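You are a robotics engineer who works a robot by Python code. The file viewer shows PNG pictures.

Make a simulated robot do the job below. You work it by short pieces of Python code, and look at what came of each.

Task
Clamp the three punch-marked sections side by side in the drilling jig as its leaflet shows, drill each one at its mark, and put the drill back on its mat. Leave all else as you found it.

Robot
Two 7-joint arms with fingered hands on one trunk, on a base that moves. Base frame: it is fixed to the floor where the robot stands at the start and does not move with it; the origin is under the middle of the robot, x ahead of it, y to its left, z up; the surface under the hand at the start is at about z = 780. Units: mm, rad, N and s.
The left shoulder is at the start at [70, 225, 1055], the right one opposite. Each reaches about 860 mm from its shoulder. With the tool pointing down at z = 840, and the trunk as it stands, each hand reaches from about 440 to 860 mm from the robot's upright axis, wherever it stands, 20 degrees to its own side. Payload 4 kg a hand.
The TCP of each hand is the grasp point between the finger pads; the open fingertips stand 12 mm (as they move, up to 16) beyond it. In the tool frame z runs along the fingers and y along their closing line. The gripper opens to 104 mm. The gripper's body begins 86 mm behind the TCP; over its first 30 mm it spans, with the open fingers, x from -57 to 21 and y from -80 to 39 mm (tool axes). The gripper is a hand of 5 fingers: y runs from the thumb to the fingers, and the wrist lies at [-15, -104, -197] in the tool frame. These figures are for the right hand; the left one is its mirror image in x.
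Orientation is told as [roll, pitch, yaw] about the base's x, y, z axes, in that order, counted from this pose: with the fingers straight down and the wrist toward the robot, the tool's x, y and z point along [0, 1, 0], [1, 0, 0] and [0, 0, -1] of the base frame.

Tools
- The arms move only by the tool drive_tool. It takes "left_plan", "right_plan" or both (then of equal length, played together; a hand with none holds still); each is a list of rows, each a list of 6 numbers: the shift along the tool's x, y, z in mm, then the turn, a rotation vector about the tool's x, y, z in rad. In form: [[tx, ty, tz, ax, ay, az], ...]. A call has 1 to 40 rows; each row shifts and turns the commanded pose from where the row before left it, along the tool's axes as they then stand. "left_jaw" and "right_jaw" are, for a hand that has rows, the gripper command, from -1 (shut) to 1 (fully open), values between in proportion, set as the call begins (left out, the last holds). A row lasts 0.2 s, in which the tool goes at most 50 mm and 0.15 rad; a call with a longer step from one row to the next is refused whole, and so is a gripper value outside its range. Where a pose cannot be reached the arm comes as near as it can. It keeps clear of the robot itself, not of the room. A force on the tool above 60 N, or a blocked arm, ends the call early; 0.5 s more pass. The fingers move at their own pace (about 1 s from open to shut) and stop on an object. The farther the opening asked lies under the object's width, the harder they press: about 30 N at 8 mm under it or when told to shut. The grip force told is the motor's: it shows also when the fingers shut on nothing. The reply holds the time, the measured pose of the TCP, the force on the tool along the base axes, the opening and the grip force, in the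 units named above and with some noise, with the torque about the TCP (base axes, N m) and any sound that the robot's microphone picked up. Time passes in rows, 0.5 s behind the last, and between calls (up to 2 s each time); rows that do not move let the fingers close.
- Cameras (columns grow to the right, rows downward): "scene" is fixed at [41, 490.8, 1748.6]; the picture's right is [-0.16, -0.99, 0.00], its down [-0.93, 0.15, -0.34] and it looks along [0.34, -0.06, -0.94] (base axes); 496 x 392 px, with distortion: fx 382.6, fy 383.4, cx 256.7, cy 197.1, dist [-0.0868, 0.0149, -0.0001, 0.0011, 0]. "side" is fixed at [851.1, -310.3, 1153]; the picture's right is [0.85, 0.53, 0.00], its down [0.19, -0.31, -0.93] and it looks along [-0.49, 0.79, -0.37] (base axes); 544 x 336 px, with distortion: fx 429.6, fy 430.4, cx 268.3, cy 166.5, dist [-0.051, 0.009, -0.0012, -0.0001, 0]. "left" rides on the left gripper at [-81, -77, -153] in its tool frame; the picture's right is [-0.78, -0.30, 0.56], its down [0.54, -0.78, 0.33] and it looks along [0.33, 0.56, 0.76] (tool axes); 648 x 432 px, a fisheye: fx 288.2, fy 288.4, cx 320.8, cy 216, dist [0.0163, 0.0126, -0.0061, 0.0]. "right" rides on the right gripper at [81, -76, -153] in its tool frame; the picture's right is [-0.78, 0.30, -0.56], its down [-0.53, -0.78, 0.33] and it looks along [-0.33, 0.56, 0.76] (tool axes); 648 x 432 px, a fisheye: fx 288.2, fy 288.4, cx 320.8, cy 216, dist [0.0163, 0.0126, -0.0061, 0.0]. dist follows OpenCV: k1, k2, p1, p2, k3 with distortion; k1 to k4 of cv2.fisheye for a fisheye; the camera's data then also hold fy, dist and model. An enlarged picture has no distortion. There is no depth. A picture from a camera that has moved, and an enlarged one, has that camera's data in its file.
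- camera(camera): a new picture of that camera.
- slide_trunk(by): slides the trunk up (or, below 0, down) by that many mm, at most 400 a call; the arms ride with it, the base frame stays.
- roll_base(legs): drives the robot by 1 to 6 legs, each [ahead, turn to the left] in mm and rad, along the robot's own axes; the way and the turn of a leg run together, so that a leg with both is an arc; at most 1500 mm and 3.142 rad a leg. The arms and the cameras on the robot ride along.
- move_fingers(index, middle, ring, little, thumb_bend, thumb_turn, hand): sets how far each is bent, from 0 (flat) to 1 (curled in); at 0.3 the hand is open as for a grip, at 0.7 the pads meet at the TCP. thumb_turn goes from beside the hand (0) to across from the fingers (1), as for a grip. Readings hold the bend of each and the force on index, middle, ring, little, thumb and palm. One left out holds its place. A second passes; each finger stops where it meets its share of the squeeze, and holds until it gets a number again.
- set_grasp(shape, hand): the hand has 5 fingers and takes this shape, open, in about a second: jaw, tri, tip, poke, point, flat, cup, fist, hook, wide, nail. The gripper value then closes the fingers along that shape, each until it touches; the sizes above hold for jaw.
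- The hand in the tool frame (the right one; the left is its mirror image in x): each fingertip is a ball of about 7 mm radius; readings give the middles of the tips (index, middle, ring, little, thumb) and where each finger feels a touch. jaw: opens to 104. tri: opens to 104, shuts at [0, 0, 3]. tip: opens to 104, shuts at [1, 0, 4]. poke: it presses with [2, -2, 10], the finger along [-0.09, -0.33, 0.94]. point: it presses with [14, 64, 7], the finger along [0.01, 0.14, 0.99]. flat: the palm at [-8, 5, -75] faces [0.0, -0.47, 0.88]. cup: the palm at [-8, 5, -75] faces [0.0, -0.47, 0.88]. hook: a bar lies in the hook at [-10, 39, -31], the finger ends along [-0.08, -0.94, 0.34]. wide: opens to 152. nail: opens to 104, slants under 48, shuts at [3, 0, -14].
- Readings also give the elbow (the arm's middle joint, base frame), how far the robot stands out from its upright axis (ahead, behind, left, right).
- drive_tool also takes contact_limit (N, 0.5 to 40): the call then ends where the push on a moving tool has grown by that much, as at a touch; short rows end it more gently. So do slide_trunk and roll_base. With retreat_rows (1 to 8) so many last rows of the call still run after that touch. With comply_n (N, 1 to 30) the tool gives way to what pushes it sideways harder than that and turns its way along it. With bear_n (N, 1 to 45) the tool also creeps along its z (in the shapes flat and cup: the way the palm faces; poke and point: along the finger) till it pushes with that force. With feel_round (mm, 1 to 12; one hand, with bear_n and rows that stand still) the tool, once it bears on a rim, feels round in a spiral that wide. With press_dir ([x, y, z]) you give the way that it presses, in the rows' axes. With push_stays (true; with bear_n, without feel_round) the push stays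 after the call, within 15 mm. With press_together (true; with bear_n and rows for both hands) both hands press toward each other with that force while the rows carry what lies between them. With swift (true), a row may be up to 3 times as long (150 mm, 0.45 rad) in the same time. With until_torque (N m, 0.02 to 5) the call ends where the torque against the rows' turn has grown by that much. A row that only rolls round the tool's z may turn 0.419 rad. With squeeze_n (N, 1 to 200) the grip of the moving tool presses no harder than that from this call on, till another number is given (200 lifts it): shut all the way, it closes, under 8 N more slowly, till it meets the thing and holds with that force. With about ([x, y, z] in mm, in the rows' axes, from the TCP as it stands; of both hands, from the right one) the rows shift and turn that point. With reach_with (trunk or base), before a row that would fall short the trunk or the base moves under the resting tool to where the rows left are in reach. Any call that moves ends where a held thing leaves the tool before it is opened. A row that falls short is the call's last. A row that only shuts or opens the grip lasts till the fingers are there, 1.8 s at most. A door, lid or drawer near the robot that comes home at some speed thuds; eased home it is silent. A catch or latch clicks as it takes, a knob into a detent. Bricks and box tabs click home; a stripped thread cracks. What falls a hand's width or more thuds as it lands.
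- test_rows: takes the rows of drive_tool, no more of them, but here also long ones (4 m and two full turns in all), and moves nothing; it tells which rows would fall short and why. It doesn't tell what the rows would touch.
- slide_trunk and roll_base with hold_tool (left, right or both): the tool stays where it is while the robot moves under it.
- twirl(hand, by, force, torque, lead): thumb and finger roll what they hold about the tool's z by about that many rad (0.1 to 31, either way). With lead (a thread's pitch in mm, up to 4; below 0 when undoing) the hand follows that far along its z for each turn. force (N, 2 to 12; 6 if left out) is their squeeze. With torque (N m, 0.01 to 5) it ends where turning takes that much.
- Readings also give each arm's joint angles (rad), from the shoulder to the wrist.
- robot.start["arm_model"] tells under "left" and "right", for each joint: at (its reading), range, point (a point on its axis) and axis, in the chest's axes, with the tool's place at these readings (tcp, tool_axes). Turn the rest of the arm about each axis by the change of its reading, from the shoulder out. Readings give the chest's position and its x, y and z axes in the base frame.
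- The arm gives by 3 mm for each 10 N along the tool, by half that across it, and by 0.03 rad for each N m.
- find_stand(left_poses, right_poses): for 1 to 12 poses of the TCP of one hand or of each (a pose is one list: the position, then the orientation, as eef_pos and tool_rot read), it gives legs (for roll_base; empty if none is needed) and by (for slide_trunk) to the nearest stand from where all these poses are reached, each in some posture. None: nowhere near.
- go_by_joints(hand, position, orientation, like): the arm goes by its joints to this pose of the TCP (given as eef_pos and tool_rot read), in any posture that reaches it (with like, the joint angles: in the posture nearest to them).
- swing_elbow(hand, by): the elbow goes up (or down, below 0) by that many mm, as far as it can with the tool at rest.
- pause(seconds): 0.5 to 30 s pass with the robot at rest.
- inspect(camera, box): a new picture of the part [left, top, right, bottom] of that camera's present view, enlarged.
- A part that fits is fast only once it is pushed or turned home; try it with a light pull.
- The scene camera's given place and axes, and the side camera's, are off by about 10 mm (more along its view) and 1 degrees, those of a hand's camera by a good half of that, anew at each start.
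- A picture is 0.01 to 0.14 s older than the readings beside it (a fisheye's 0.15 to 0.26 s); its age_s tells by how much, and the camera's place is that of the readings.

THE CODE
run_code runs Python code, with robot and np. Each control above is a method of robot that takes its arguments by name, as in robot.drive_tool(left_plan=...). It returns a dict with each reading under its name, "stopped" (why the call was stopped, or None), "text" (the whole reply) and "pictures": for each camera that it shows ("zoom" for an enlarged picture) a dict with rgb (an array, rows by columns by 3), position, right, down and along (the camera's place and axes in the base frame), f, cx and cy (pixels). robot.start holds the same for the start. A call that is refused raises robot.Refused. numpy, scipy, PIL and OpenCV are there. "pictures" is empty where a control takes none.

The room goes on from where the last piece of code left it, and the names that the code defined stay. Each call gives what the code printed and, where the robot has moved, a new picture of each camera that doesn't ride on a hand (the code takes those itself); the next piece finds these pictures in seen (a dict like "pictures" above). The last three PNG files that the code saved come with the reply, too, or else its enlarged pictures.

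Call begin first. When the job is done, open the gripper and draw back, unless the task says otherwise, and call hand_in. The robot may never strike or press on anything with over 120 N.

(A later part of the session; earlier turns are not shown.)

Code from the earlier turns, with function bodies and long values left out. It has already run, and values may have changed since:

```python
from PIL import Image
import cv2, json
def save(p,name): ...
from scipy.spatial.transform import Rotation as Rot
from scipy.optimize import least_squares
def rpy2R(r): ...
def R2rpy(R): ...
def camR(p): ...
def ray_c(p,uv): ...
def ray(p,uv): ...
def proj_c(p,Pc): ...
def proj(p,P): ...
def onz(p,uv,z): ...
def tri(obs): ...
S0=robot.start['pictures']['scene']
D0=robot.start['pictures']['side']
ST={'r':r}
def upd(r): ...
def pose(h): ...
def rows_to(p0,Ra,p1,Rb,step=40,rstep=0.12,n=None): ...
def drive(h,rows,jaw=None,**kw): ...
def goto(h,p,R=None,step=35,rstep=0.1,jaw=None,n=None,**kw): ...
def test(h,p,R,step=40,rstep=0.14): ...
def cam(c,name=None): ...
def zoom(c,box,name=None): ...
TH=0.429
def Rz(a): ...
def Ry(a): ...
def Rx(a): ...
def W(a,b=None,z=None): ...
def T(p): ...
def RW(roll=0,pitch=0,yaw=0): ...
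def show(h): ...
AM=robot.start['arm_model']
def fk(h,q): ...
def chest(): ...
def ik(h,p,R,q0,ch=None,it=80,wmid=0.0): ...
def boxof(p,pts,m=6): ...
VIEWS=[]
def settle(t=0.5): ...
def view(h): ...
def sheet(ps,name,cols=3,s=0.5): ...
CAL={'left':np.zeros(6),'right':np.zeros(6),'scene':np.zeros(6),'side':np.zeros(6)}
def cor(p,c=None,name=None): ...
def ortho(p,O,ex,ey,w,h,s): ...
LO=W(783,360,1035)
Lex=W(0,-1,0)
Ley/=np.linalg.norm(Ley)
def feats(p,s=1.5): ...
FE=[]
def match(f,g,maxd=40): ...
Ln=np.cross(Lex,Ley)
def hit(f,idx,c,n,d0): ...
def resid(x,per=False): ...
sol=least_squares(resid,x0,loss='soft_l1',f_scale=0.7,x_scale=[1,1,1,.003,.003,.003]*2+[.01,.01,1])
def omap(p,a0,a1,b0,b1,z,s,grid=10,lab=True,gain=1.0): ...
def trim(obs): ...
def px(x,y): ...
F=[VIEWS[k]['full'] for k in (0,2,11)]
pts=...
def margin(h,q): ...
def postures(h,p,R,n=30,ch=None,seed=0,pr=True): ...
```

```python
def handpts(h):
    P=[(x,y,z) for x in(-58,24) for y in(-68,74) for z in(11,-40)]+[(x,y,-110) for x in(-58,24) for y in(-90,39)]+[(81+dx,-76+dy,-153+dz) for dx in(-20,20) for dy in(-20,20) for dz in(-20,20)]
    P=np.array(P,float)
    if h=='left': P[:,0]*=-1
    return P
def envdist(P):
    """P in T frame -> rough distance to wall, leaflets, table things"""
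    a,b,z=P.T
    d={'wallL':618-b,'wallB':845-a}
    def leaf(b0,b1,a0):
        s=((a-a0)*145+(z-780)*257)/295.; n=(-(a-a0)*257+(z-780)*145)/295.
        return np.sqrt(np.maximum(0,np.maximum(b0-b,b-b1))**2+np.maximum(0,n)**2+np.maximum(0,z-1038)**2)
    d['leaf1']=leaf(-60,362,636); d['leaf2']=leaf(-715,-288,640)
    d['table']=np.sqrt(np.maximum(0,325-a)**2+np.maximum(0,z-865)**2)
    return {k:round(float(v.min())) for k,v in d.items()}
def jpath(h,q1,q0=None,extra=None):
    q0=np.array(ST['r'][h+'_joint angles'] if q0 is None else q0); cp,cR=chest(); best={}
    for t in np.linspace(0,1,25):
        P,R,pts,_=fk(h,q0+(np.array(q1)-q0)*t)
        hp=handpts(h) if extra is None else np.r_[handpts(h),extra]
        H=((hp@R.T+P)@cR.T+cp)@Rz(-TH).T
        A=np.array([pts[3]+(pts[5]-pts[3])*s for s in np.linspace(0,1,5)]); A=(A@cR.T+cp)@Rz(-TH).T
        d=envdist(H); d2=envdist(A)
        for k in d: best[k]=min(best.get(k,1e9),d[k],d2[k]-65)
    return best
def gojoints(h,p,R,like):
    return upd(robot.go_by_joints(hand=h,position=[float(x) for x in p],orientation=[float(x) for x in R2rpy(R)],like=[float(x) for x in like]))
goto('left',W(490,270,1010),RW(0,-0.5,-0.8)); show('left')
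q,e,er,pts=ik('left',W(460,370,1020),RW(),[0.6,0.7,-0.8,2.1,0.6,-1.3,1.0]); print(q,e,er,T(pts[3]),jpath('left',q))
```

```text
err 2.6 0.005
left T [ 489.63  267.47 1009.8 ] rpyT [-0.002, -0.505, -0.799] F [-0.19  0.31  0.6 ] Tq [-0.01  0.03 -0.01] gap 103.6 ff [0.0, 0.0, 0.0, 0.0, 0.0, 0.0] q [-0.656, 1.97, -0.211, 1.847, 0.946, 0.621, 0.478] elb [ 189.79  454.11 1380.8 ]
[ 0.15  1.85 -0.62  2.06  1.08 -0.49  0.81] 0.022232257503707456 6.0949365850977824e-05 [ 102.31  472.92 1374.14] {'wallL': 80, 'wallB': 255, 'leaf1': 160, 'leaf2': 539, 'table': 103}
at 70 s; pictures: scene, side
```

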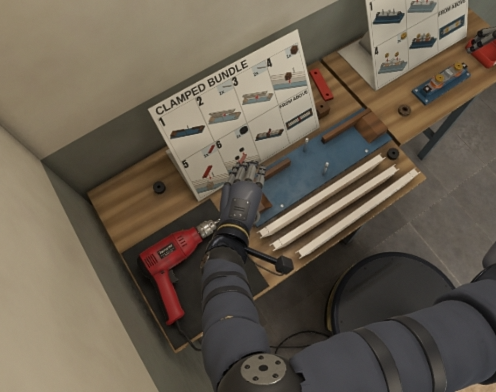

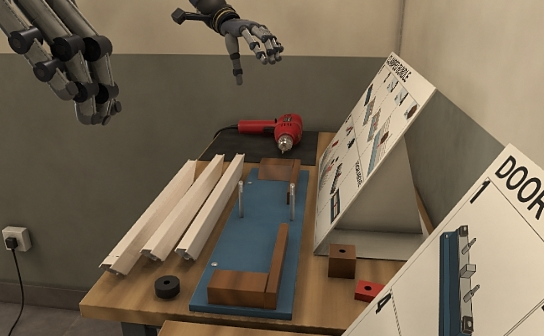

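```python
q,e,er,pts=ik('left',W(450,330,1010),RW(),[-0.27,0.88,0.43,2.12,0.87,-1.33,0.21]); c=jpath('left',q); print(q,e,er,T(pts[3]),c)
if min(c.values())>50: gojoints('left',W(450,330,1010),RW(),q); show('left')
print(test('right',W(600,-200,930),RW(0,0,0.5)).split('\n')[0])
goto('right',W(500,-200,1000),RW(0,0,0.3)); goto('right',W(600,-200,930),RW(0,0,0.5)); settle(); show('right')
def zat(h,X,half,name=None,full=None):
    """zoom about T point X, half-size in mm"""
    p=cor(full if full is not None else cam(h),name=h)
    u=proj(p,W(X))[0]; d=np.linalg.norm(W(X)-p['position']); s=max(half/d*p['f'],8)
    H,Wd=p['rgb'].shape[:2]
    z=zoom(h,[max(0,u[0]-s),max(0,u[1]-s),min(Wd,u[0]+s),min(H,u[1]+s)],name); z['hand']=h
    return z
f=cam('right','a.png')
zb1=zat('right',(681,-97,805),45,None,f); zr1=zat('right',(758,-160,792),65,None,f)
Image.fromarray(omap(zb1,645,715,-135,-60,814,10,10,gain=1.5)).save('b.png')
Image.fromarray(omap(zr1,685,830,-200,-120,792,6,10,gain=1.3)).save('c.png')
```

```text
[-0.24  0.88  0.39  2.17  0.85 -1.36  0.28] 0.0053807458454742585 7.541169184632148e-06 [  65.45  413.58 1091.84] {'wallL': 71, 'wallB': 235, 'leaf1': 140, 'leaf2': 538, 'table': 95}
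left T [ 450.5   330.02 1009.6 ] rpyT [0.004, -0.003, -0.002] F [-0.41  0.08 -1.1 ] Tq [ 0.03 -0.01 -0.02] gap 103.6 ff [0.0, 0.0, 0.0, 0.0, 0.1, 0.0] q [-0.241, 0.888, 0.393, 2.171, 0.848, -1.363, 0.279] elb [  63.79  414.97 1093.1 ]
every row is in reach
  err 2.3 0.009
  err 2.1 0.009
right T [ 601.64 -200.2   931.4 ] rpyT [-0.003, -0.008, 0.502] F [ 0.96  0.66 -0.2 ] Tq [-0.02 -0.02  0.  ] gap 103.6 ff [0.0, 0.0, 0.0, 0.0, 0.1, 0.1] q [1.473, 0.607, -1.962, 1.573, 0.965, -0.586, 0.815] elb [ 336.89 -482.34 1263.8 ]
at 77 s; pictures: scene, side, a.png, b.png, c.png
```

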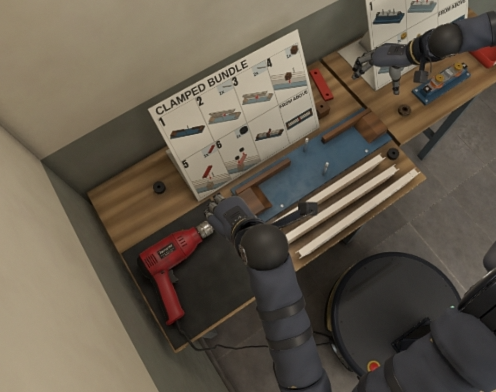

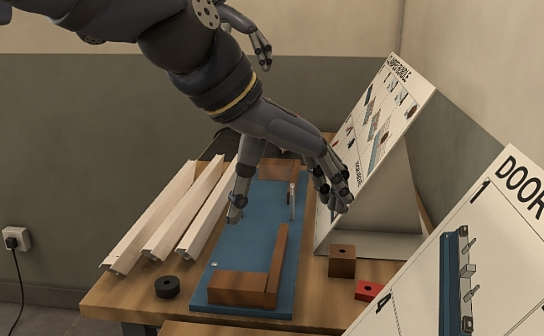

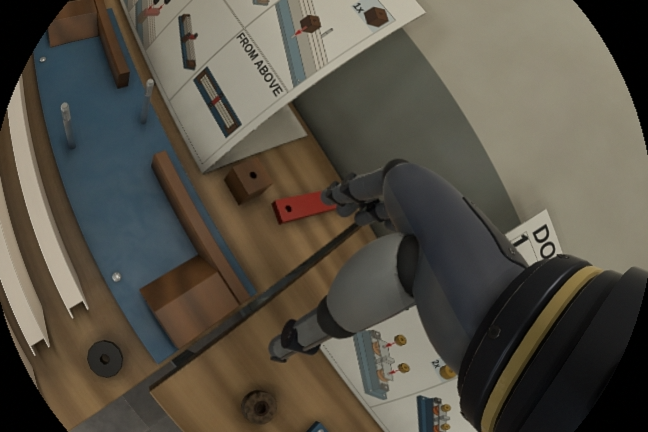

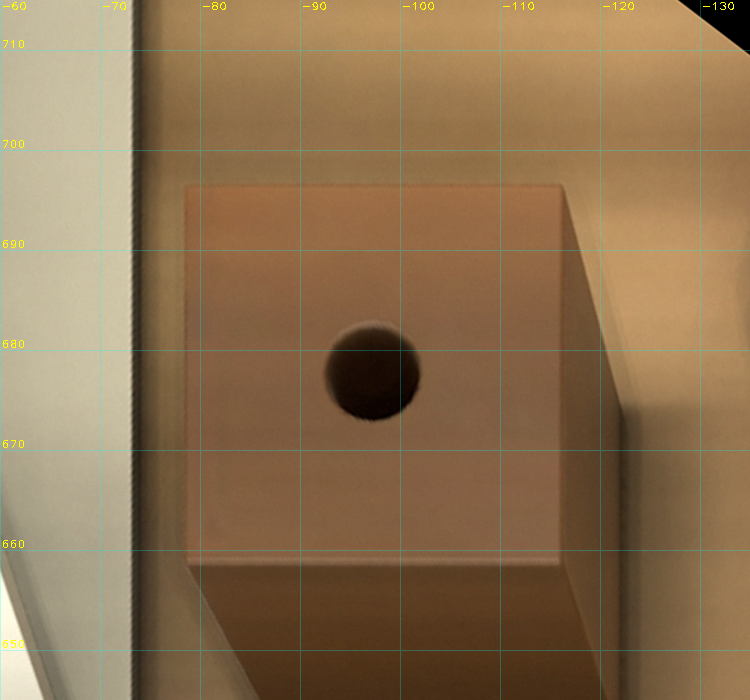

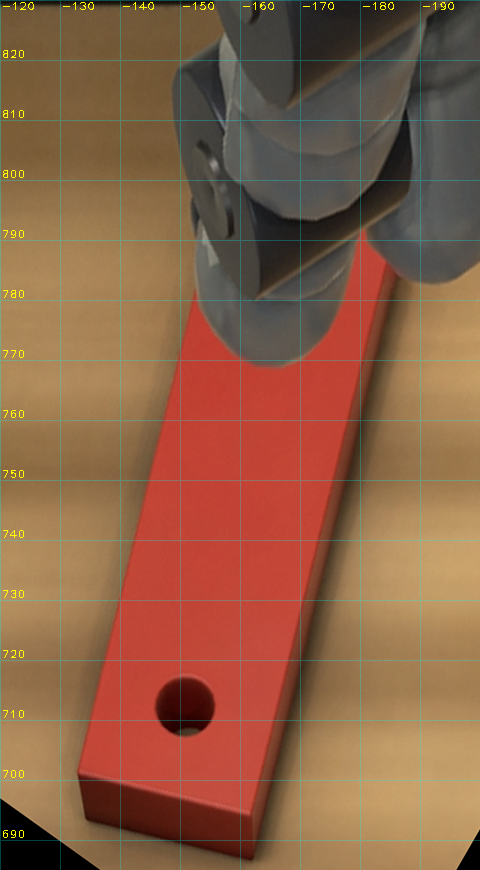

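```python
CL=[]
def closeups(h,items):
    settle(); f=cam(h); d={'full':f}
    for n,(X,half) in items.items():
        u=proj(cor(f),W(X))[0]
        if 15<u[0]<633 and 15<u[1]<417: d[n]=zat(h,X,half,None,f)
    CL.append(d); return d
IT={'ends':((405,-150,815),70),'nutR':((445,-180,795),28),'studN':((507,27,830),48),'studF':((595,27,830),48),'block':((680,-97,805),45),'bar':((758,-160,792),70)}
d0=closeups('right',IT)
goto('right',W(540,-240,930),RW(0,0,0.5)); goto('right',W(480,-260,930),RW(0,0,0.5)); d1=closeups('right',IT)
goto('right',W(500,-130,930),RW(0,0,0.0)); d2=closeups('right',IT); show('right')
sheet([d1['full'],d2['full']],'a.png',2,1)
sheet([omap(d['ends'],340,475,-200,-110,818,5,10) for d in (d1,d2)],'b.png',2,1)
sheet([d0['studN'],d1['ends'],d2['ends'],d2['studF']],'c.png',2,0.8)
```

```text
err 2.3 0.006
right T [ 499.28 -129.74  930.8 ] rpyT [0.002, 0.003, -0.002] F [-0.58 -0.06  0.7 ] Tq [ 0.01 -0.02  0.  ] gap 103.6 ff [0.0, 0.0, 0.0, 0.0, 0.0, 0.1] q [1.255, 0.482, -1.763, 1.925, 0.522, -1.346, 1.623] elb [ 345.22 -442.5  1202.5 ]
at 82 s; pictures: scene, side, a.png, b.png, c.png
```

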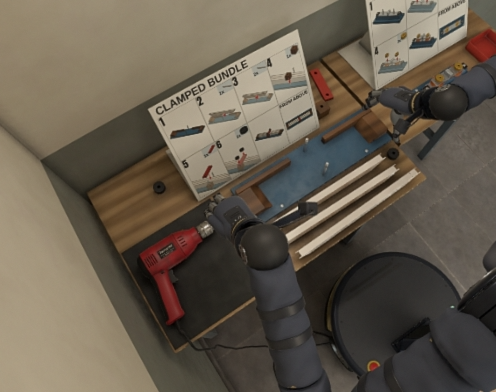

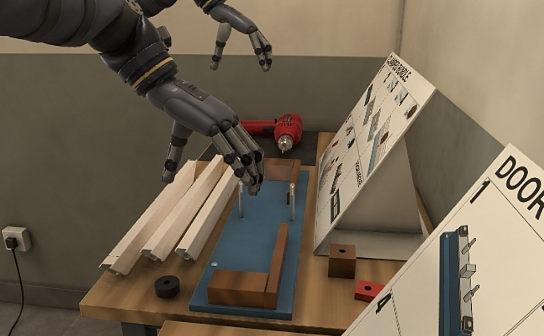

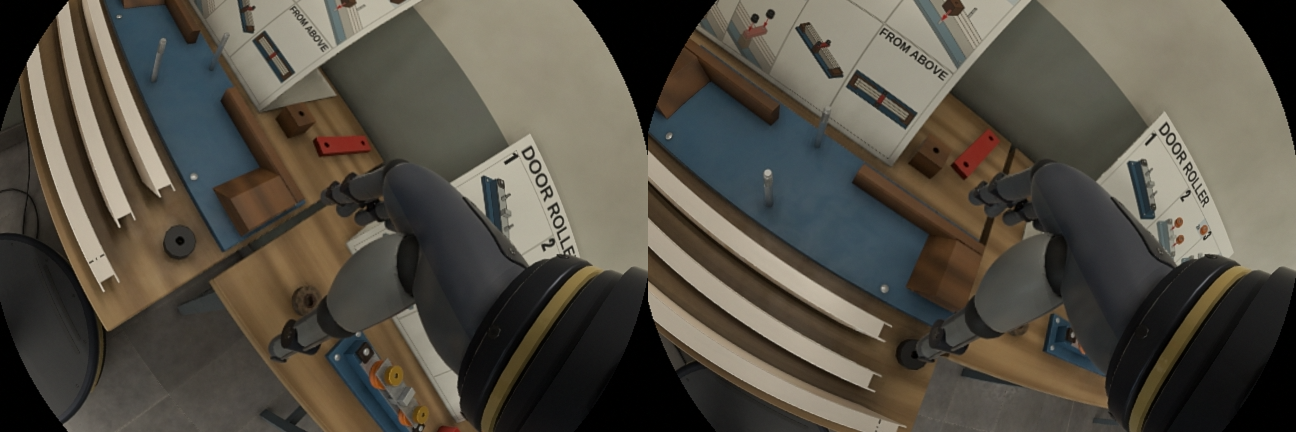

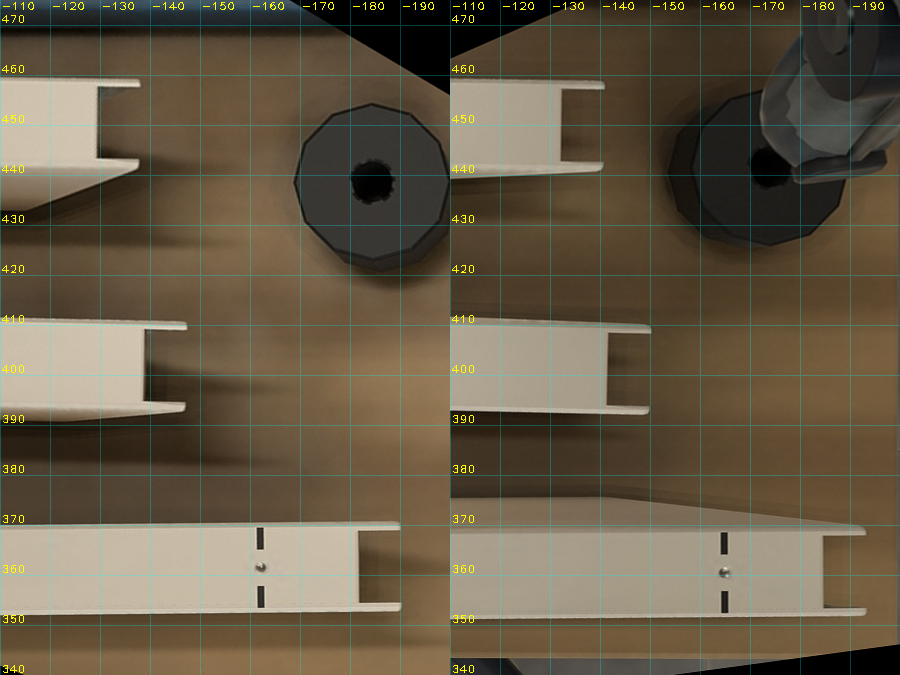

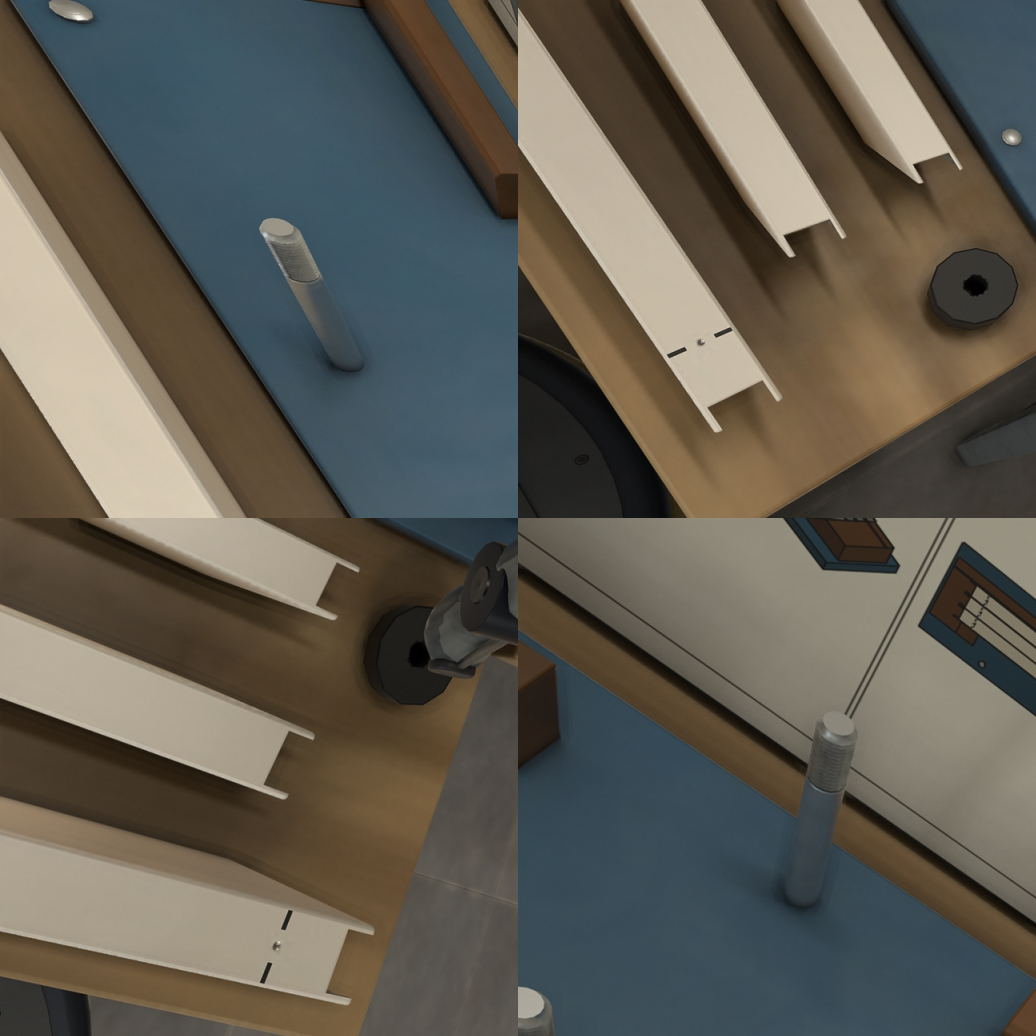

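```python
def q5(x,y): return (475-y/5,-110-x/5,818)
for n,(u,v) in dict(s1f=((140,83),(155,85)),s1n=((139,165),(153,167)),s2f=((187,326),(201,328)),s2n=((186,407),(200,410)),s3f=((400,526),(416,531)),s3n=((401,607),(416,612)),mark=((261,567),(275,573)),nut=((373,181),(321,166))).items():
    print(n,*trim([(d1['ends'],q5(*u)),(d2['ends'],q5(*v))]))
ITL={'ends':((405,255,818),75),'drill':((520,490,810),150),'nutL':((700,440,795),35),'studN':((507,27,830),48),'studF':((595,27,830),48),'wedge':((545,220,815),60)}
goto('left',W(480,380,950),RW(0,0,-0.5)); e1=closeups('left',ITL)
goto('left',W(500,260,940),RW(0,0,0.0)); e2=closeups('left',ITL); show('left')
sheet([omap(d['ends'],340,475,200,290,822,5,10) for d in (e1,e2)],'b.png',2,1)
sheet([e1['full'],e2['full']],'a.png',2,1)
sheet([e1['wedge'],e2['drill']],'c.png',2,1)
```

```text
s1f [ 457.16 -139.48  822.38] [0.2, 0.2]
s1n [ 441.08 -139.19  822.1 ] [0.2, 0.2]
s2f [ 409.36 -148.65  822.1 ] [0.2, 0.2]
s2n [ 393.31 -148.46  822.18] [0.1, 0.1]
s3f [ 369.74 -190.66  822.89] [0.1, 0.1]
s3n [ 353.8  -190.81  822.61] [0.1, 0.1]
mark [ 361.54 -163.2   822.4 ] [0.2, 0.2]
nut [ 443.23 -181.93  800.9 ] [0.1, 0.1]
  err 2.3 0.006
left T [500.29 260.5  939.2 ] rpyT [-0.002, -0.001, 0.004] F [-0.31 -0.19 -1.4 ] Tq [ 0.01 -0.    0.01] gap 103.6 ff [0.1, 0.1, 0.0, 0.0, 0.0, 0.0] q [-0.005, 0.723, -0.009, 2.037, 0.548, -1.297, 0.365] elb [ 113.95  367.39 1048.9 ]
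at 86 s; pictures: scene, side, b.png, a.png, c.png
```

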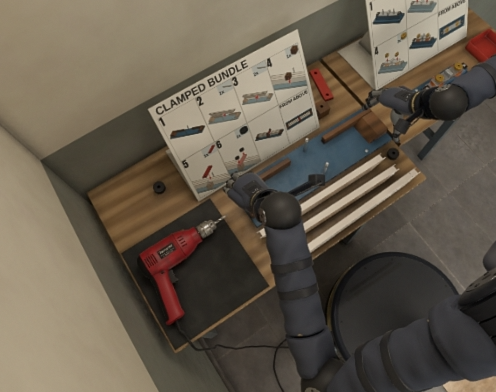

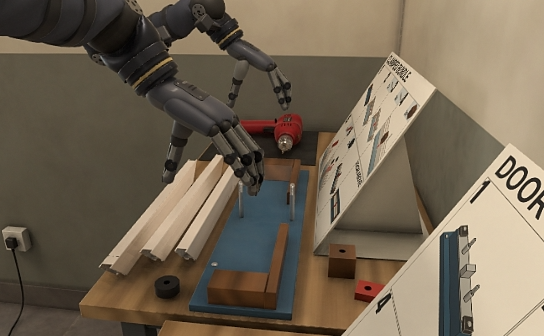

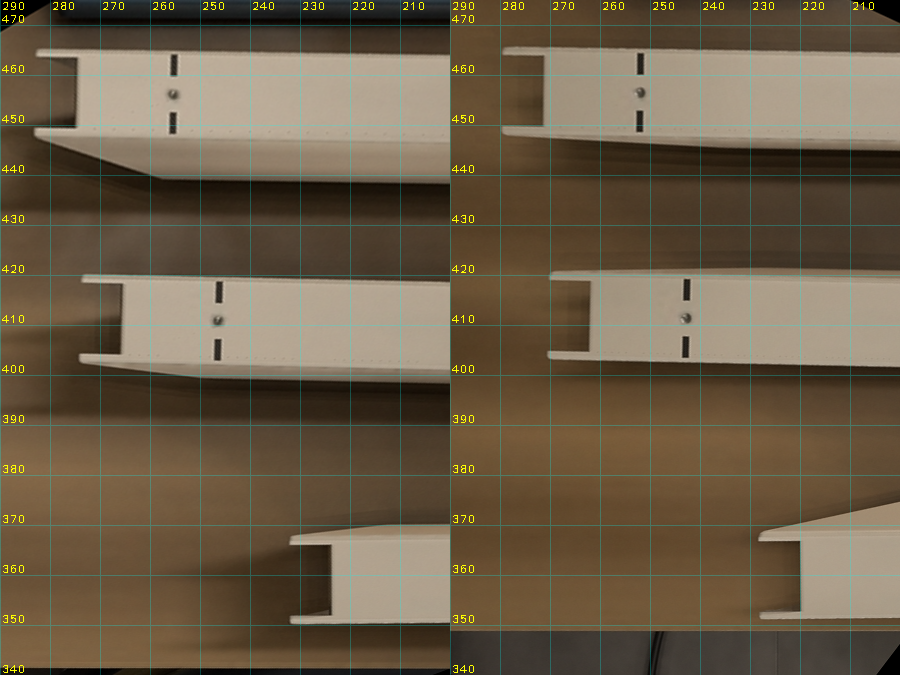

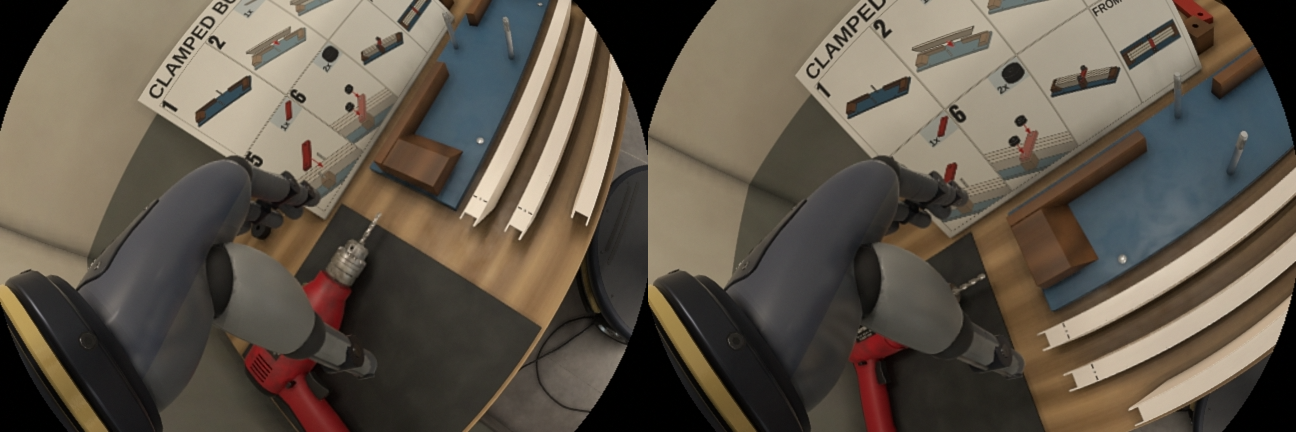

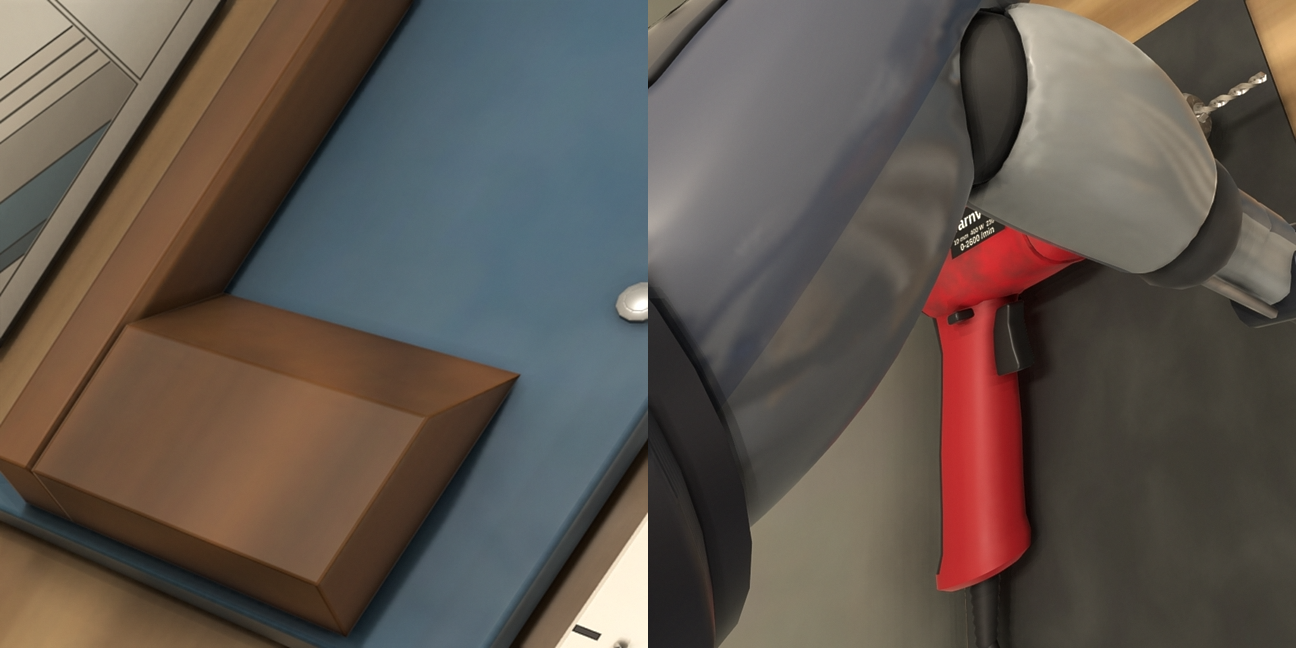

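```python
goto('left',W(470,380,1010),RW(0,0,0))
def fine(h,p,R=None,tol=0.4,**kw):
    r=goto(h,p,R,**kw)
    for _ in range(2):
        if r['stopped']: break
        p1,R1=pose(h); RR=R1 if R is None else R
        if np.linalg.norm(p1-p)<tol and np.linalg.norm(Rot.from_matrix(R1.T@RR).as_rotvec())<0.003: break
        r=goto(h,p,RR,n=1)
    return r
def rel(h,d,step=20,**kw):
    p0,Ra=pose(h); d=W(d)
    return drive(h,rows_to(p0,Ra,p0+d,Ra,step),**kw)
def touch(h,d,lim=2,step=2,**kw):
    return rel(h,d,step,contact_limit=lim,**kw)
def tips(h):
    p,R=pose(h); return (np.array(ST['r'][h+'_fingertips'])@R.T+p)@Rz(-TH).T
fine('right',W(548,-50,870),RW(),jaw=-1); settle(1); show('right'); print(ST['r']['right_fingertips'])
fine('right',W(548,-50,818),RW()); show('right')
r=touch('right',(0,0,-25),2,1.5); show('right'); print(tips('right'))
r=settle(); show('right'); print(r['right_mean force'])
rel('right',(0,0,70))
```

```text
err 3.2 0.007
right T [548.12 -50.36 870.8 ] rpyT [0.002, -0.005, -0.003] F [ 0.26  0.32 -0.2 ] Tq [ 0.02 -0.03  0.02] gap 0.0 ff [0.0, 0.0, 0.0, 0.0, 0.0, 0.0] q [1.164, 0.185, -1.778, 1.492, 0.492, -1.216, 1.6] elb [ 364.54 -350.5  1167.7 ]
[[6.8, 0.3, 3.1], [-8.1, 2.5, 3.3], [-27.4, 2.7, 0.7], [-43.2, 4.9, -12.0], [-0.1, 1.6, 0.3]]
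right T [548.4  -49.28 818.1 ] rpyT [0.0, -0.002, 0.002] F [-0.13 -0.05 -0.6 ] Tq [-0.01  0.02  0.04] gap 0.0 ff [0.0, 0.1, 0.0, 0.0, 0.0, 0.1] q [1.087, 0.141, -1.82, 1.353, 0.431, -1.115, 1.614] elb [ 354.24 -336.   1138.7 ]
STOPPED: stopped in row 11 (right hand): the force on the tool changed by as much as was asked; the commanded pose now lies on the row's line, as far along as the tool got
right T [549.14 -48.85 803.4 ] rpyT [0.0, -0.002, 0.002] F [ 0.36 -0.17  0.7 ] Tq [-0.01  0.03  0.01] gap 0.0 ff [0.1, 0.0, 0.0, 0.0, 0.1, 0.0] q [1.058, 0.127, -1.824, 1.306, 0.408, -1.086, 1.616] elb [ 351.7  -331.21 1131.1 ]
[[549.44 -42.05 800.3 ]
 [551.67 -56.94 800.11]
 [551.9  -76.24 802.71]
 [554.11 -92.04 815.41]
 [550.74 -48.95 803.1 ]]
right T [549.14 -48.85 803.4 ] rpyT [0.0, -0.002, 0.002] F [ 0.1  -0.27  1.2 ] Tq [-0.    0.01  0.04] gap 0.0 ff [0.0, 0.0, 0.0, 0.0, 0.1, 0.0] q [1.058, 0.127, -1.824, 1.306, 0.408, -1.086, 1.616] elb [ 351.7  -331.21 1131.1 ]
[0.07, -0.32, 0.98]
at 99 s; pictures: scene, side
```

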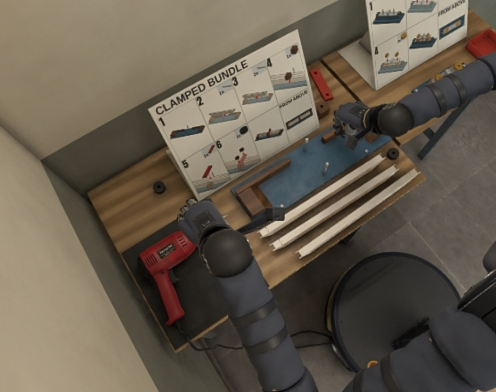

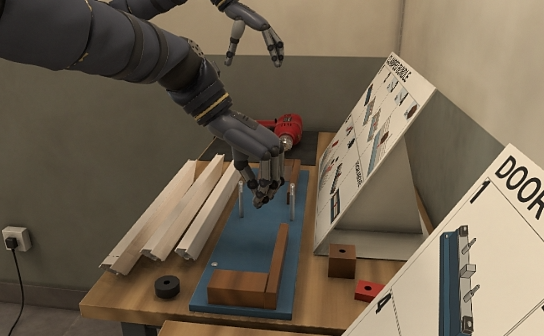

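```python
goto('right',W(470,-30,880),RW()); fine('right',W(450.5,40,850),RW())
r=touch('right',(0,0,-30),1.5,1.5); show('right'); print(tips('right'))
r=settle(); print(r['right_mean force'])
rel('right',(0,0,50))
r=drive('right',[[0]*6]*3,jaw=-0.3); show('right'); print(np.array(r['right_fingertips']),r['right_bend'])
r=drive('right',[[0]*6]*3,jaw=-0.5); show('right'); print(np.array(r['right_fingertips']),r['right_bend'])
cam('right','a.png'); zoom('side',[150,60,330,240],'b.png');
```

```text
err 2.9 0.004
STOPPED: stopped in row 14 (right hand): the force on the tool changed by as much as was asked; the commanded pose now lies on the row's line, as far along as the tool got
right T [452.21  40.46 831.3 ] rpyT [-0.002, -0.001, -0.004] F [-0.41  0.08  0.9 ] Tq [-0.02  0.01 -0.01] gap 0.0 ff [0.0, 0.1, 0.0, 0.1, 0.0, 0.0] q [0.902, -0.03, -1.71, 1.456, 0.257, -1.431, 1.655] elb [ 324.05 -276.99 1090.6 ]
[[452.54  47.26 828.19]
 [454.68  32.35 828.02]
 [454.8   13.05 830.66]
 [456.93  -2.73 843.39]
 [453.81  40.36 831.  ]]
[0.17, 0.39, 0.72]
right T [452.88  39.28 881.1 ] rpyT [-0.002, -0.001, -0.004] F [ 0.64 -0.29 -0.5 ] Tq [ 0.02  0.04 -0.02] gap 34.3 ff [0.0, 0.1, 0.1, 0.0, 0.1, 0.1] q [0.953, -0.009, -1.642, 1.578, 0.305, -1.543, 1.614] elb [ 336.82 -286.57 1105.4 ]
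[[  5.8  25.3   4.1]
 [-10.7  24.9   4.3]
 [-28.5  25.6  -0.1]
 [-42.5  26.5 -12.3]
 [ -0.4 -26.2   2.5]] [0.56, 0.56, 0.56, 0.56, 0.57, 1.0]
right T [452.93  39.15 881.1 ] rpyT [-0.002, -0.001, -0.004] F [ 0.24 -0.44  0.7 ] Tq [ 0.02  0.01 -0.02] gap 24.8 ff [0.0, 0.0, 0.0, 0.0, 0.0, 0.0] q [0.953, -0.009, -1.642, 1.578, 0.305, -1.543, 1.614] elb [ 336.82 -286.57 1105.4 ]
[[  5.7  19.1   4.3]
 [-11.2  20.7   3.8]
 [-27.1  20.8  -0.6]
 [-42.8  22.6 -12.4]
 [ -0.1 -20.6   4.1]] [0.6, 0.6, 0.6, 0.6, 0.61, 1.0]
at 109 s; pictures: scene, side, a.png, b.png
```

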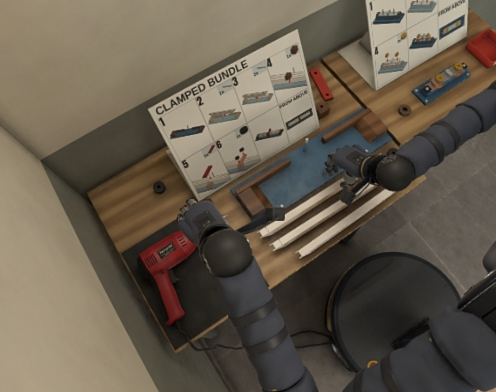

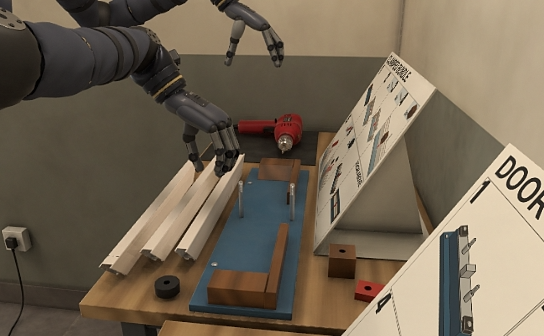

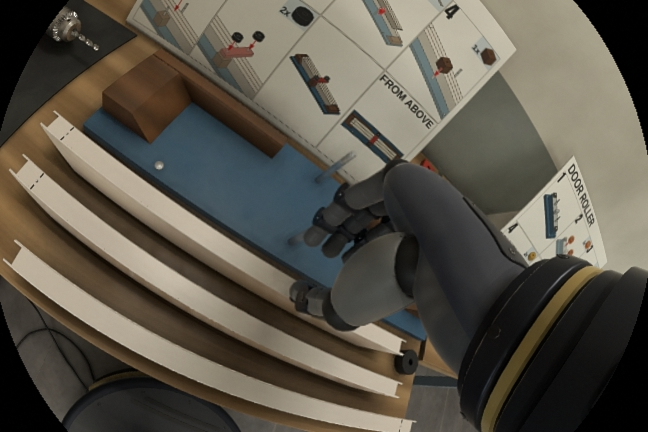

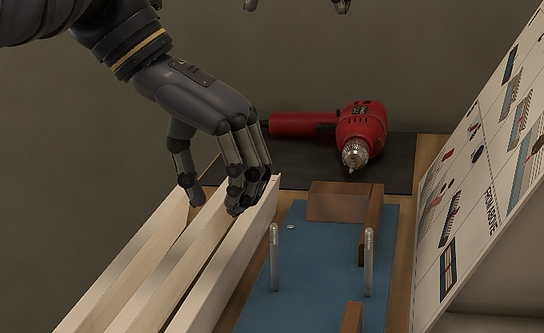

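```python
Z=[0]*6
def grip(h,jaw,n=3,**kw): return drive(h,[Z]*n,jaw=jaw,**kw)
grip('right',-0.3)
fine('right',W(452.2,44,845),RW(0,0,-0.017)); show('right')
r=touch('right',(0,0,-35),3,4); show('right')
if not r['stopped']:
    r=grip('right',-1,5,squeeze_n=20); show('right'); print(np.array(r['right_fingertips']),r['right_gripper_force'])
    rel('right',(0,0,16),4); r=settle(); show('right'); print(r['right_mean force'])
cam('right','a.png'); zoom('side',[80,120,320,320],'b.png');
```

```text
right T [451.8   44.61 844.4 ] rpyT [0.007, -0.005, -0.013] F [0.62 0.16 0.4 ] Tq [ 0.03  0.03 -0.02] gap 33.3 ff [0.1, 0.1, 0.1, 0.0, 0.1, 0.1] q [0.867, -0.035, -1.642, 1.473, 0.22, -1.473, 1.607] elb [ 318.46 -278.39 1084.  ]
STOPPED: stopped in row 4 (right hand): the force on the tool changed by as much as was asked; the commanded pose now lies on the row's line, as far along as the tool got
right T [452.65  47.19 838.3 ] rpyT [0.005, -0.005, -0.011] F [-0.92  2.07  0.2 ] Tq [-0.03 -0.03  0.04] gap 33.3 ff [0.1, 1.6, 0.0, 0.0, 0.0, 0.0] q [0.815, -0.037, -1.597, 1.454, 0.166, -1.468, 1.564] elb [ 307.64 -274.88 1071.  ]
at 114 s; pictures: scene, side, a.png, b.png
```

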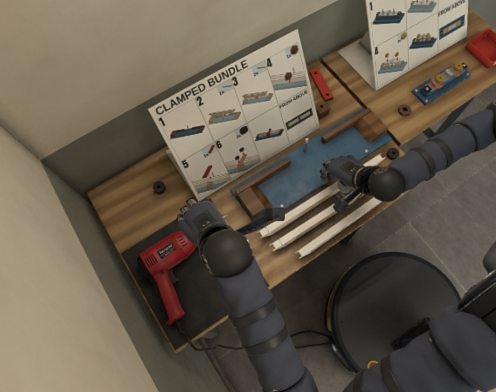

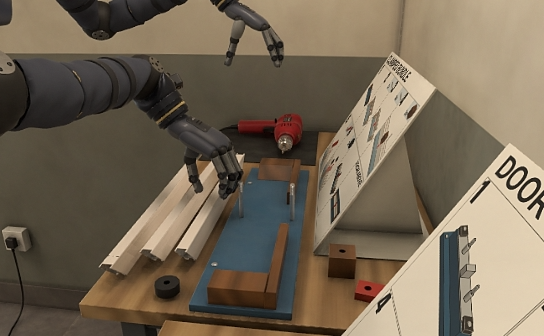

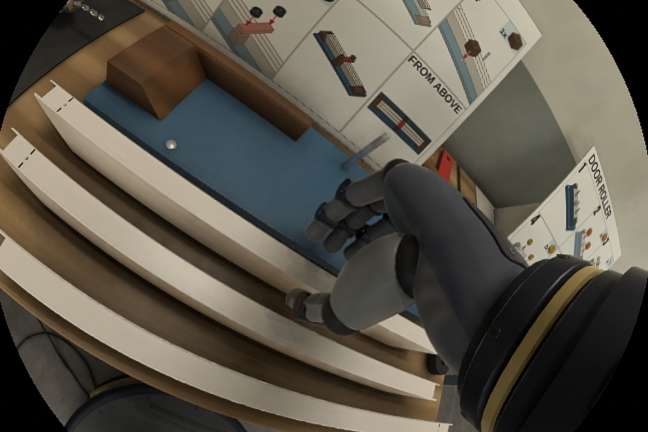

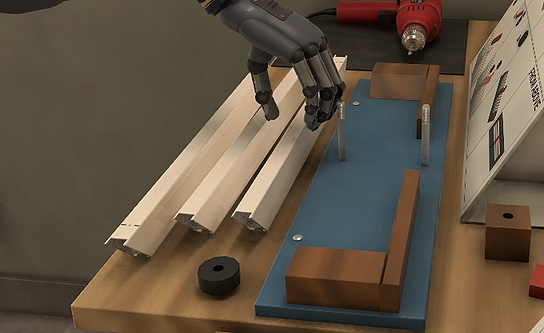

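```python
print({k:v for k,v in ST['r'].items() if 'touch' in k})
rel('right',(-2,3,35))
goto('right',W(453,96,872),RW(0,0,-0.017))
fine('right',W(452.6,96,845),RW(0,0,-0.017)); show('right')
r=touch('right',(0,0,-34),3,4); show('right')
if not r['stopped']:
    r=grip('right',-1,5,squeeze_n=20); show('right'); print(np.array(r['right_fingertips']),r['right_gripper_force'])
    rel('right',(0,0,16),4); r=settle(); show('right'); print(r['right_mean force'])
cam('right','a.png'); zoom('side',[80,120,320,320],'b.png');
```

```text
{'right_touch': [None, [-16.0, 52.0, -21.8], None, None, None]}
  err 2.1 0.008
  err 2.4 0.006
right T [452.37  95.38 844.  ] rpyT [0.003, -0.001, -0.023] F [-0.44 -0.24  0.3 ] Tq [-0.01 -0.02 -0.04] gap 35.5 ff [0.0, 0.1, 0.0, 0.0, 0.1, 0.1] q [0.808, -0.192, -1.58, 1.285, 0.162, -1.464, 1.553] elb [ 302.79 -222.73 1075.3 ]
right T [452.24  93.9  812.1 ] rpyT [0.004, 0.0, -0.024] F [ 1.36 -0.4   1.6 ] Tq [0.01 0.07 0.01] gap 35.1 ff [0.1, 0.0, 0.0, 0.1, 1.7, 0.0] q [0.778, -0.208, -1.62, 1.189, 0.145, -1.379, 1.581] elb [ 295.44 -219.81 1070.4 ]
right T [451.98  93.57 810.8 ] rpyT [0.004, -0.0, -0.022] F [-0.37  0.39  0.1 ] Tq [0.03 0.02 0.06] gap 12.4 ff [11.3, 4.0, 1.8, 1.5, 18.3, 0.0] q [0.777, -0.206, -1.621, 1.189, 0.143, -1.377, 1.583] elb [ 292.44 -219.87 1068.1 ]
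[[  6.4  13.3   4. ]
 [-10.7  12.9   2.5]
 [-27.2  11.6   0.2]
 [-42.9  10.7 -12. ]
 [  0.7 -14.    2.8]] 20.3
right T [452.48  93.23 826.9 ] rpyT [-0.005, 0.005, -0.022] F [ 0.03  0.54 -1.4 ] Tq [ 0.06 -0.02  0.  ] gap 12.1 ff [11.6, 4.2, 1.9, 0.4, 17.8, 0.1] q [0.794, -0.201, -1.6, 1.234, 0.159, -1.424, 1.564] elb [ 300.14 -222.51 1070.9 ]
[-0.25, -0.39, -1.34]
at 123 s; pictures: scene, side, a.png, b.png
```

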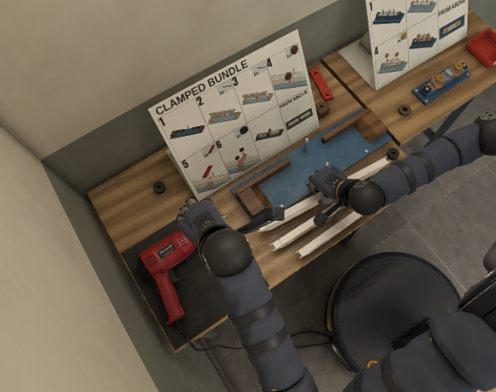

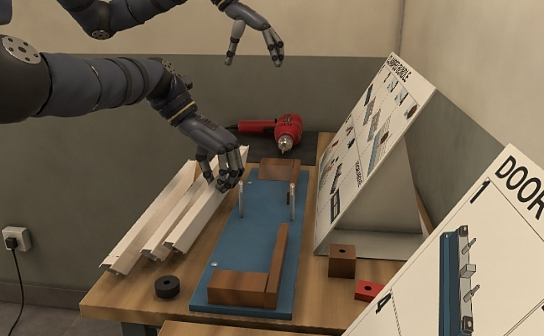

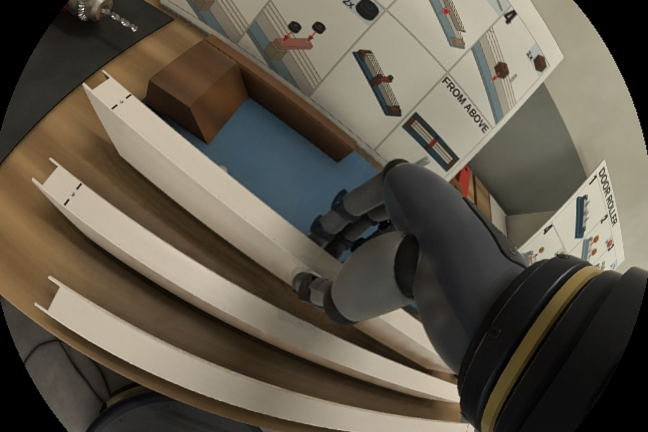

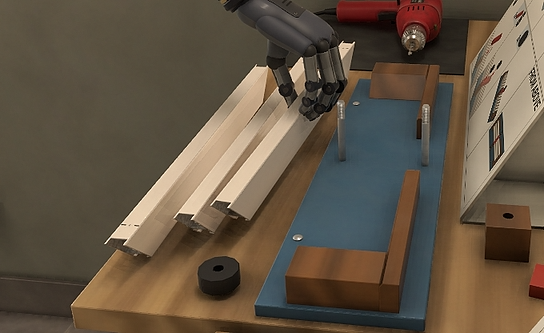

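```python
rel('right',(0,0,88),10); settle(); show('right')
sz1=zoom('side',[140,165,400,320]); sz2=zoom('scene',[270,60,420,220])
sA=zoom('side',[150,240,250,310]); sB=zoom('side',[220,165,310,230]); sC=zoom('side',[315,235,395,305])
cA=zoom('scene',[355,135,425,190]); cB=zoom('scene',[295,60,345,120]); cC=zoom('scene',[140,170,180,205])
sheet([sA,sB,sC,sz1],'a.png',2,1); sheet([cA,cB,cC,sz2],'b.png',2,1)
print(sA['rgb'].shape,sB['rgb'].shape,sC['rgb'].shape,cA['rgb'].shape,cB['rgb'].shape)
```

```text
right T [451.71  93.7  913.6 ] rpyT [-0.003, 0.005, -0.022] F [ 0.17  0.36 -1.6 ] Tq [0.07 0.   0.  ] gap 11.8 ff [11.4, 4.2, 2.3, 0.3, 18.1, 0.1] q [0.888, -0.183, -1.501, 1.447, 0.234, -1.637, 1.503] elb [ 320.68 -226.41 1093.4 ]
(333, 544, 3) (333, 544, 3) (333, 544, 3) (388, 496, 3) (388, 496, 3)
at 125 s; pictures: scene, side, a.png, b.png
```

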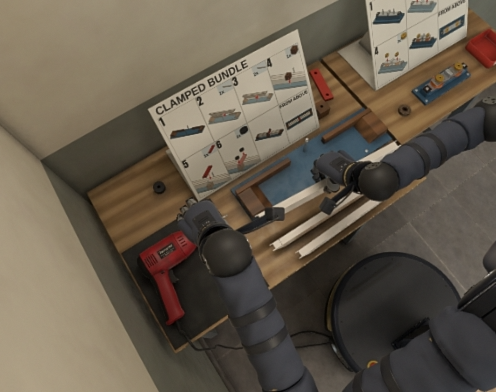

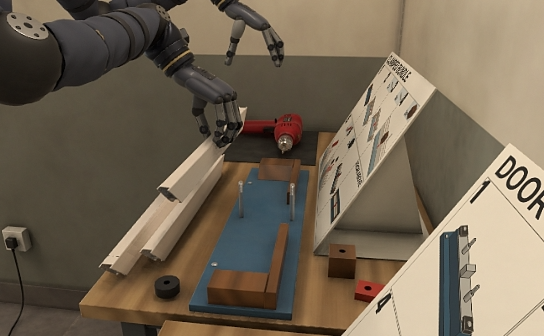

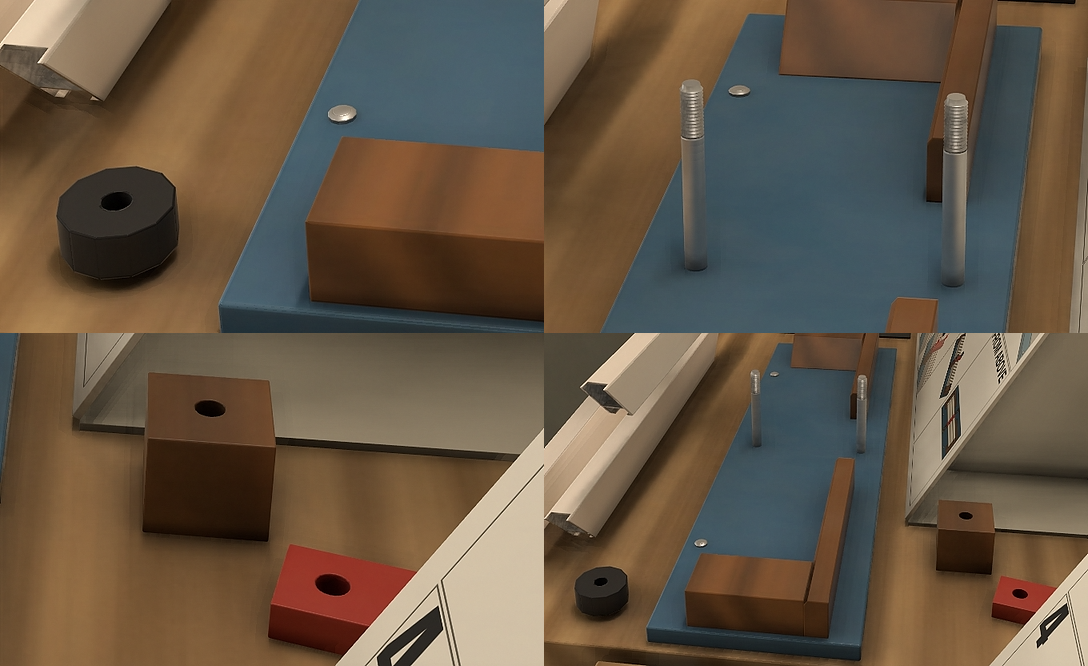

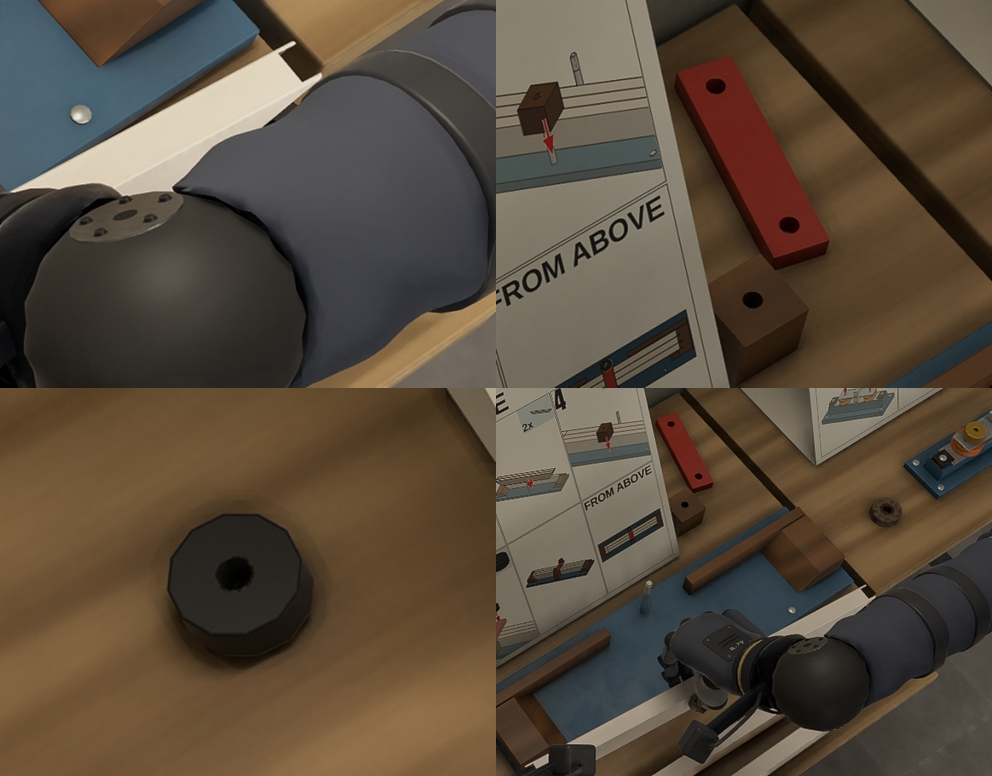

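```python
LM={'studN':(507,27.3,861.5),'studF':(595.2,27.6,861.5),'studNb':(507.2,27.2,792.5),'studFb':(595.3,27.4,792.5),'screwL':(495.3,176.8,794),'screwR':(495.5,-123.2,794),'nutR':(443.2,-181.9,800.5),'block':(679.5,-97.1,813),'bar1':(714,-150.6,792.5),'bar2':(799.5,-171.3,792.5)}
obs_side=[(sA,(116,201),'nutR'),(sA,(342,113),'screwR'),(sB,(691-544,84),'studN'),(sB,(956-544,98),'studF'),(sB,(695-544,266),'studNb'),(sB,(953-544,282),'studFb'),(sB,(739-544,90),'screwL'),(sC,(209,408-333),'block'),(sC,(332,584-333),'bar1')]
obs_scene=[(cA,(80,114),'screwR'),(cB,(716-496,86),'bar2'),(cB,(789-496,225),'bar1'),(cB,(752-496,300),'block'),(sz2,(648-496,585-388),'studF')]
lfn=Ln+sol.x[12]*Lex+sol.x[13]*Ley; lfn/=np.linalg.norm(lfn); lfd=lfn@(LO+200*Lex+150*Ley)+sol.x[14]
def leafobs(z):
    f=feats(z); out=[]
    for g in FE:
        ij=match(f,g,60)
        if ij is not None:
            ij=ij[:8]; out.append((f['rays'][ij[:,0]],hit(g,ij[:,1],CAL[g['p']['hand']],lfn,lfd)))
    return np.concatenate([o[0] for o in out]),np.concatenate([o[1] for o in out])
zl=zoom('scene',[165,30,320,160]); lr,lP=leafobs(zl); print(len(lr))
def fitcam(obs,extra=None):
    def res(c):
        e=[]
        for p,uv,n in obs:
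            o,d=ray(cor(p,c),uv); e.append(np.cross(W(LM[n])-o,d))
        e=np.concatenate(e)
        if extra:
            q=cor(extra[0],c); e=np.r_[e,(np.cross(extra[2]-q['position'],extra[1]@camR(q).T)*0.25).ravel()]
        return np.r_[e,c[:3]/12,c[3:]/0.02]
    s=least_squares(res,np.zeros(6),loss='soft_l1',x_scale=[1,1,1,.002,.002,.002])
    print(np.round(s.x,4).tolist(),np.linalg.norm(res(s.x)[:3*len(obs)].reshape(-1,3),axis=1)); return s.x
CAL['side']=fitcam(obs_side); CAL['scene']=fitcam(obs_scene,(zl,lr,lP))
_zoom=zoom; _cam=cam
def zoom(c,box,name=None):
    p=_zoom(c,box,name); p['hand']=c; return p
def cam(c,name=None):
    p=_cam(c,name); p['hand']=c; return p
for p in (sA,sB,sC,sz1,D0): p['hand']='side'
for p in (cA,cB,cC,sz2,zl,S0): p['hand']='scene'
print('nutL',T(onz(cor(cC),(235,574-388),800.5)))
zr=zat('right',(460,265,924),40); zl_=zat('left',(460,265,924),40); zs=zat('side',(445,-135,915),45); zc=zat('scene',(445,-135,915),45)
sheet([zr,zl_],'a.png',2,1); sheet([zs,zc],'b.png',2,1)
```

```text
240
[0.9381, -1.8623, -4.1795, 0.0042, -0.0105, 0.0038] [0.76 0.43 0.35 1.05 1.2  0.83 0.19 1.16 0.33]
[3.1902, -5.1755, -20.6121, 0.019, -0.0047, 0.0019] [0.69 0.08 0.53 0.7  1.75]
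nutL [730.42 428.21 800.5 ]
at 125 s; pictures: a.png, b.png
```

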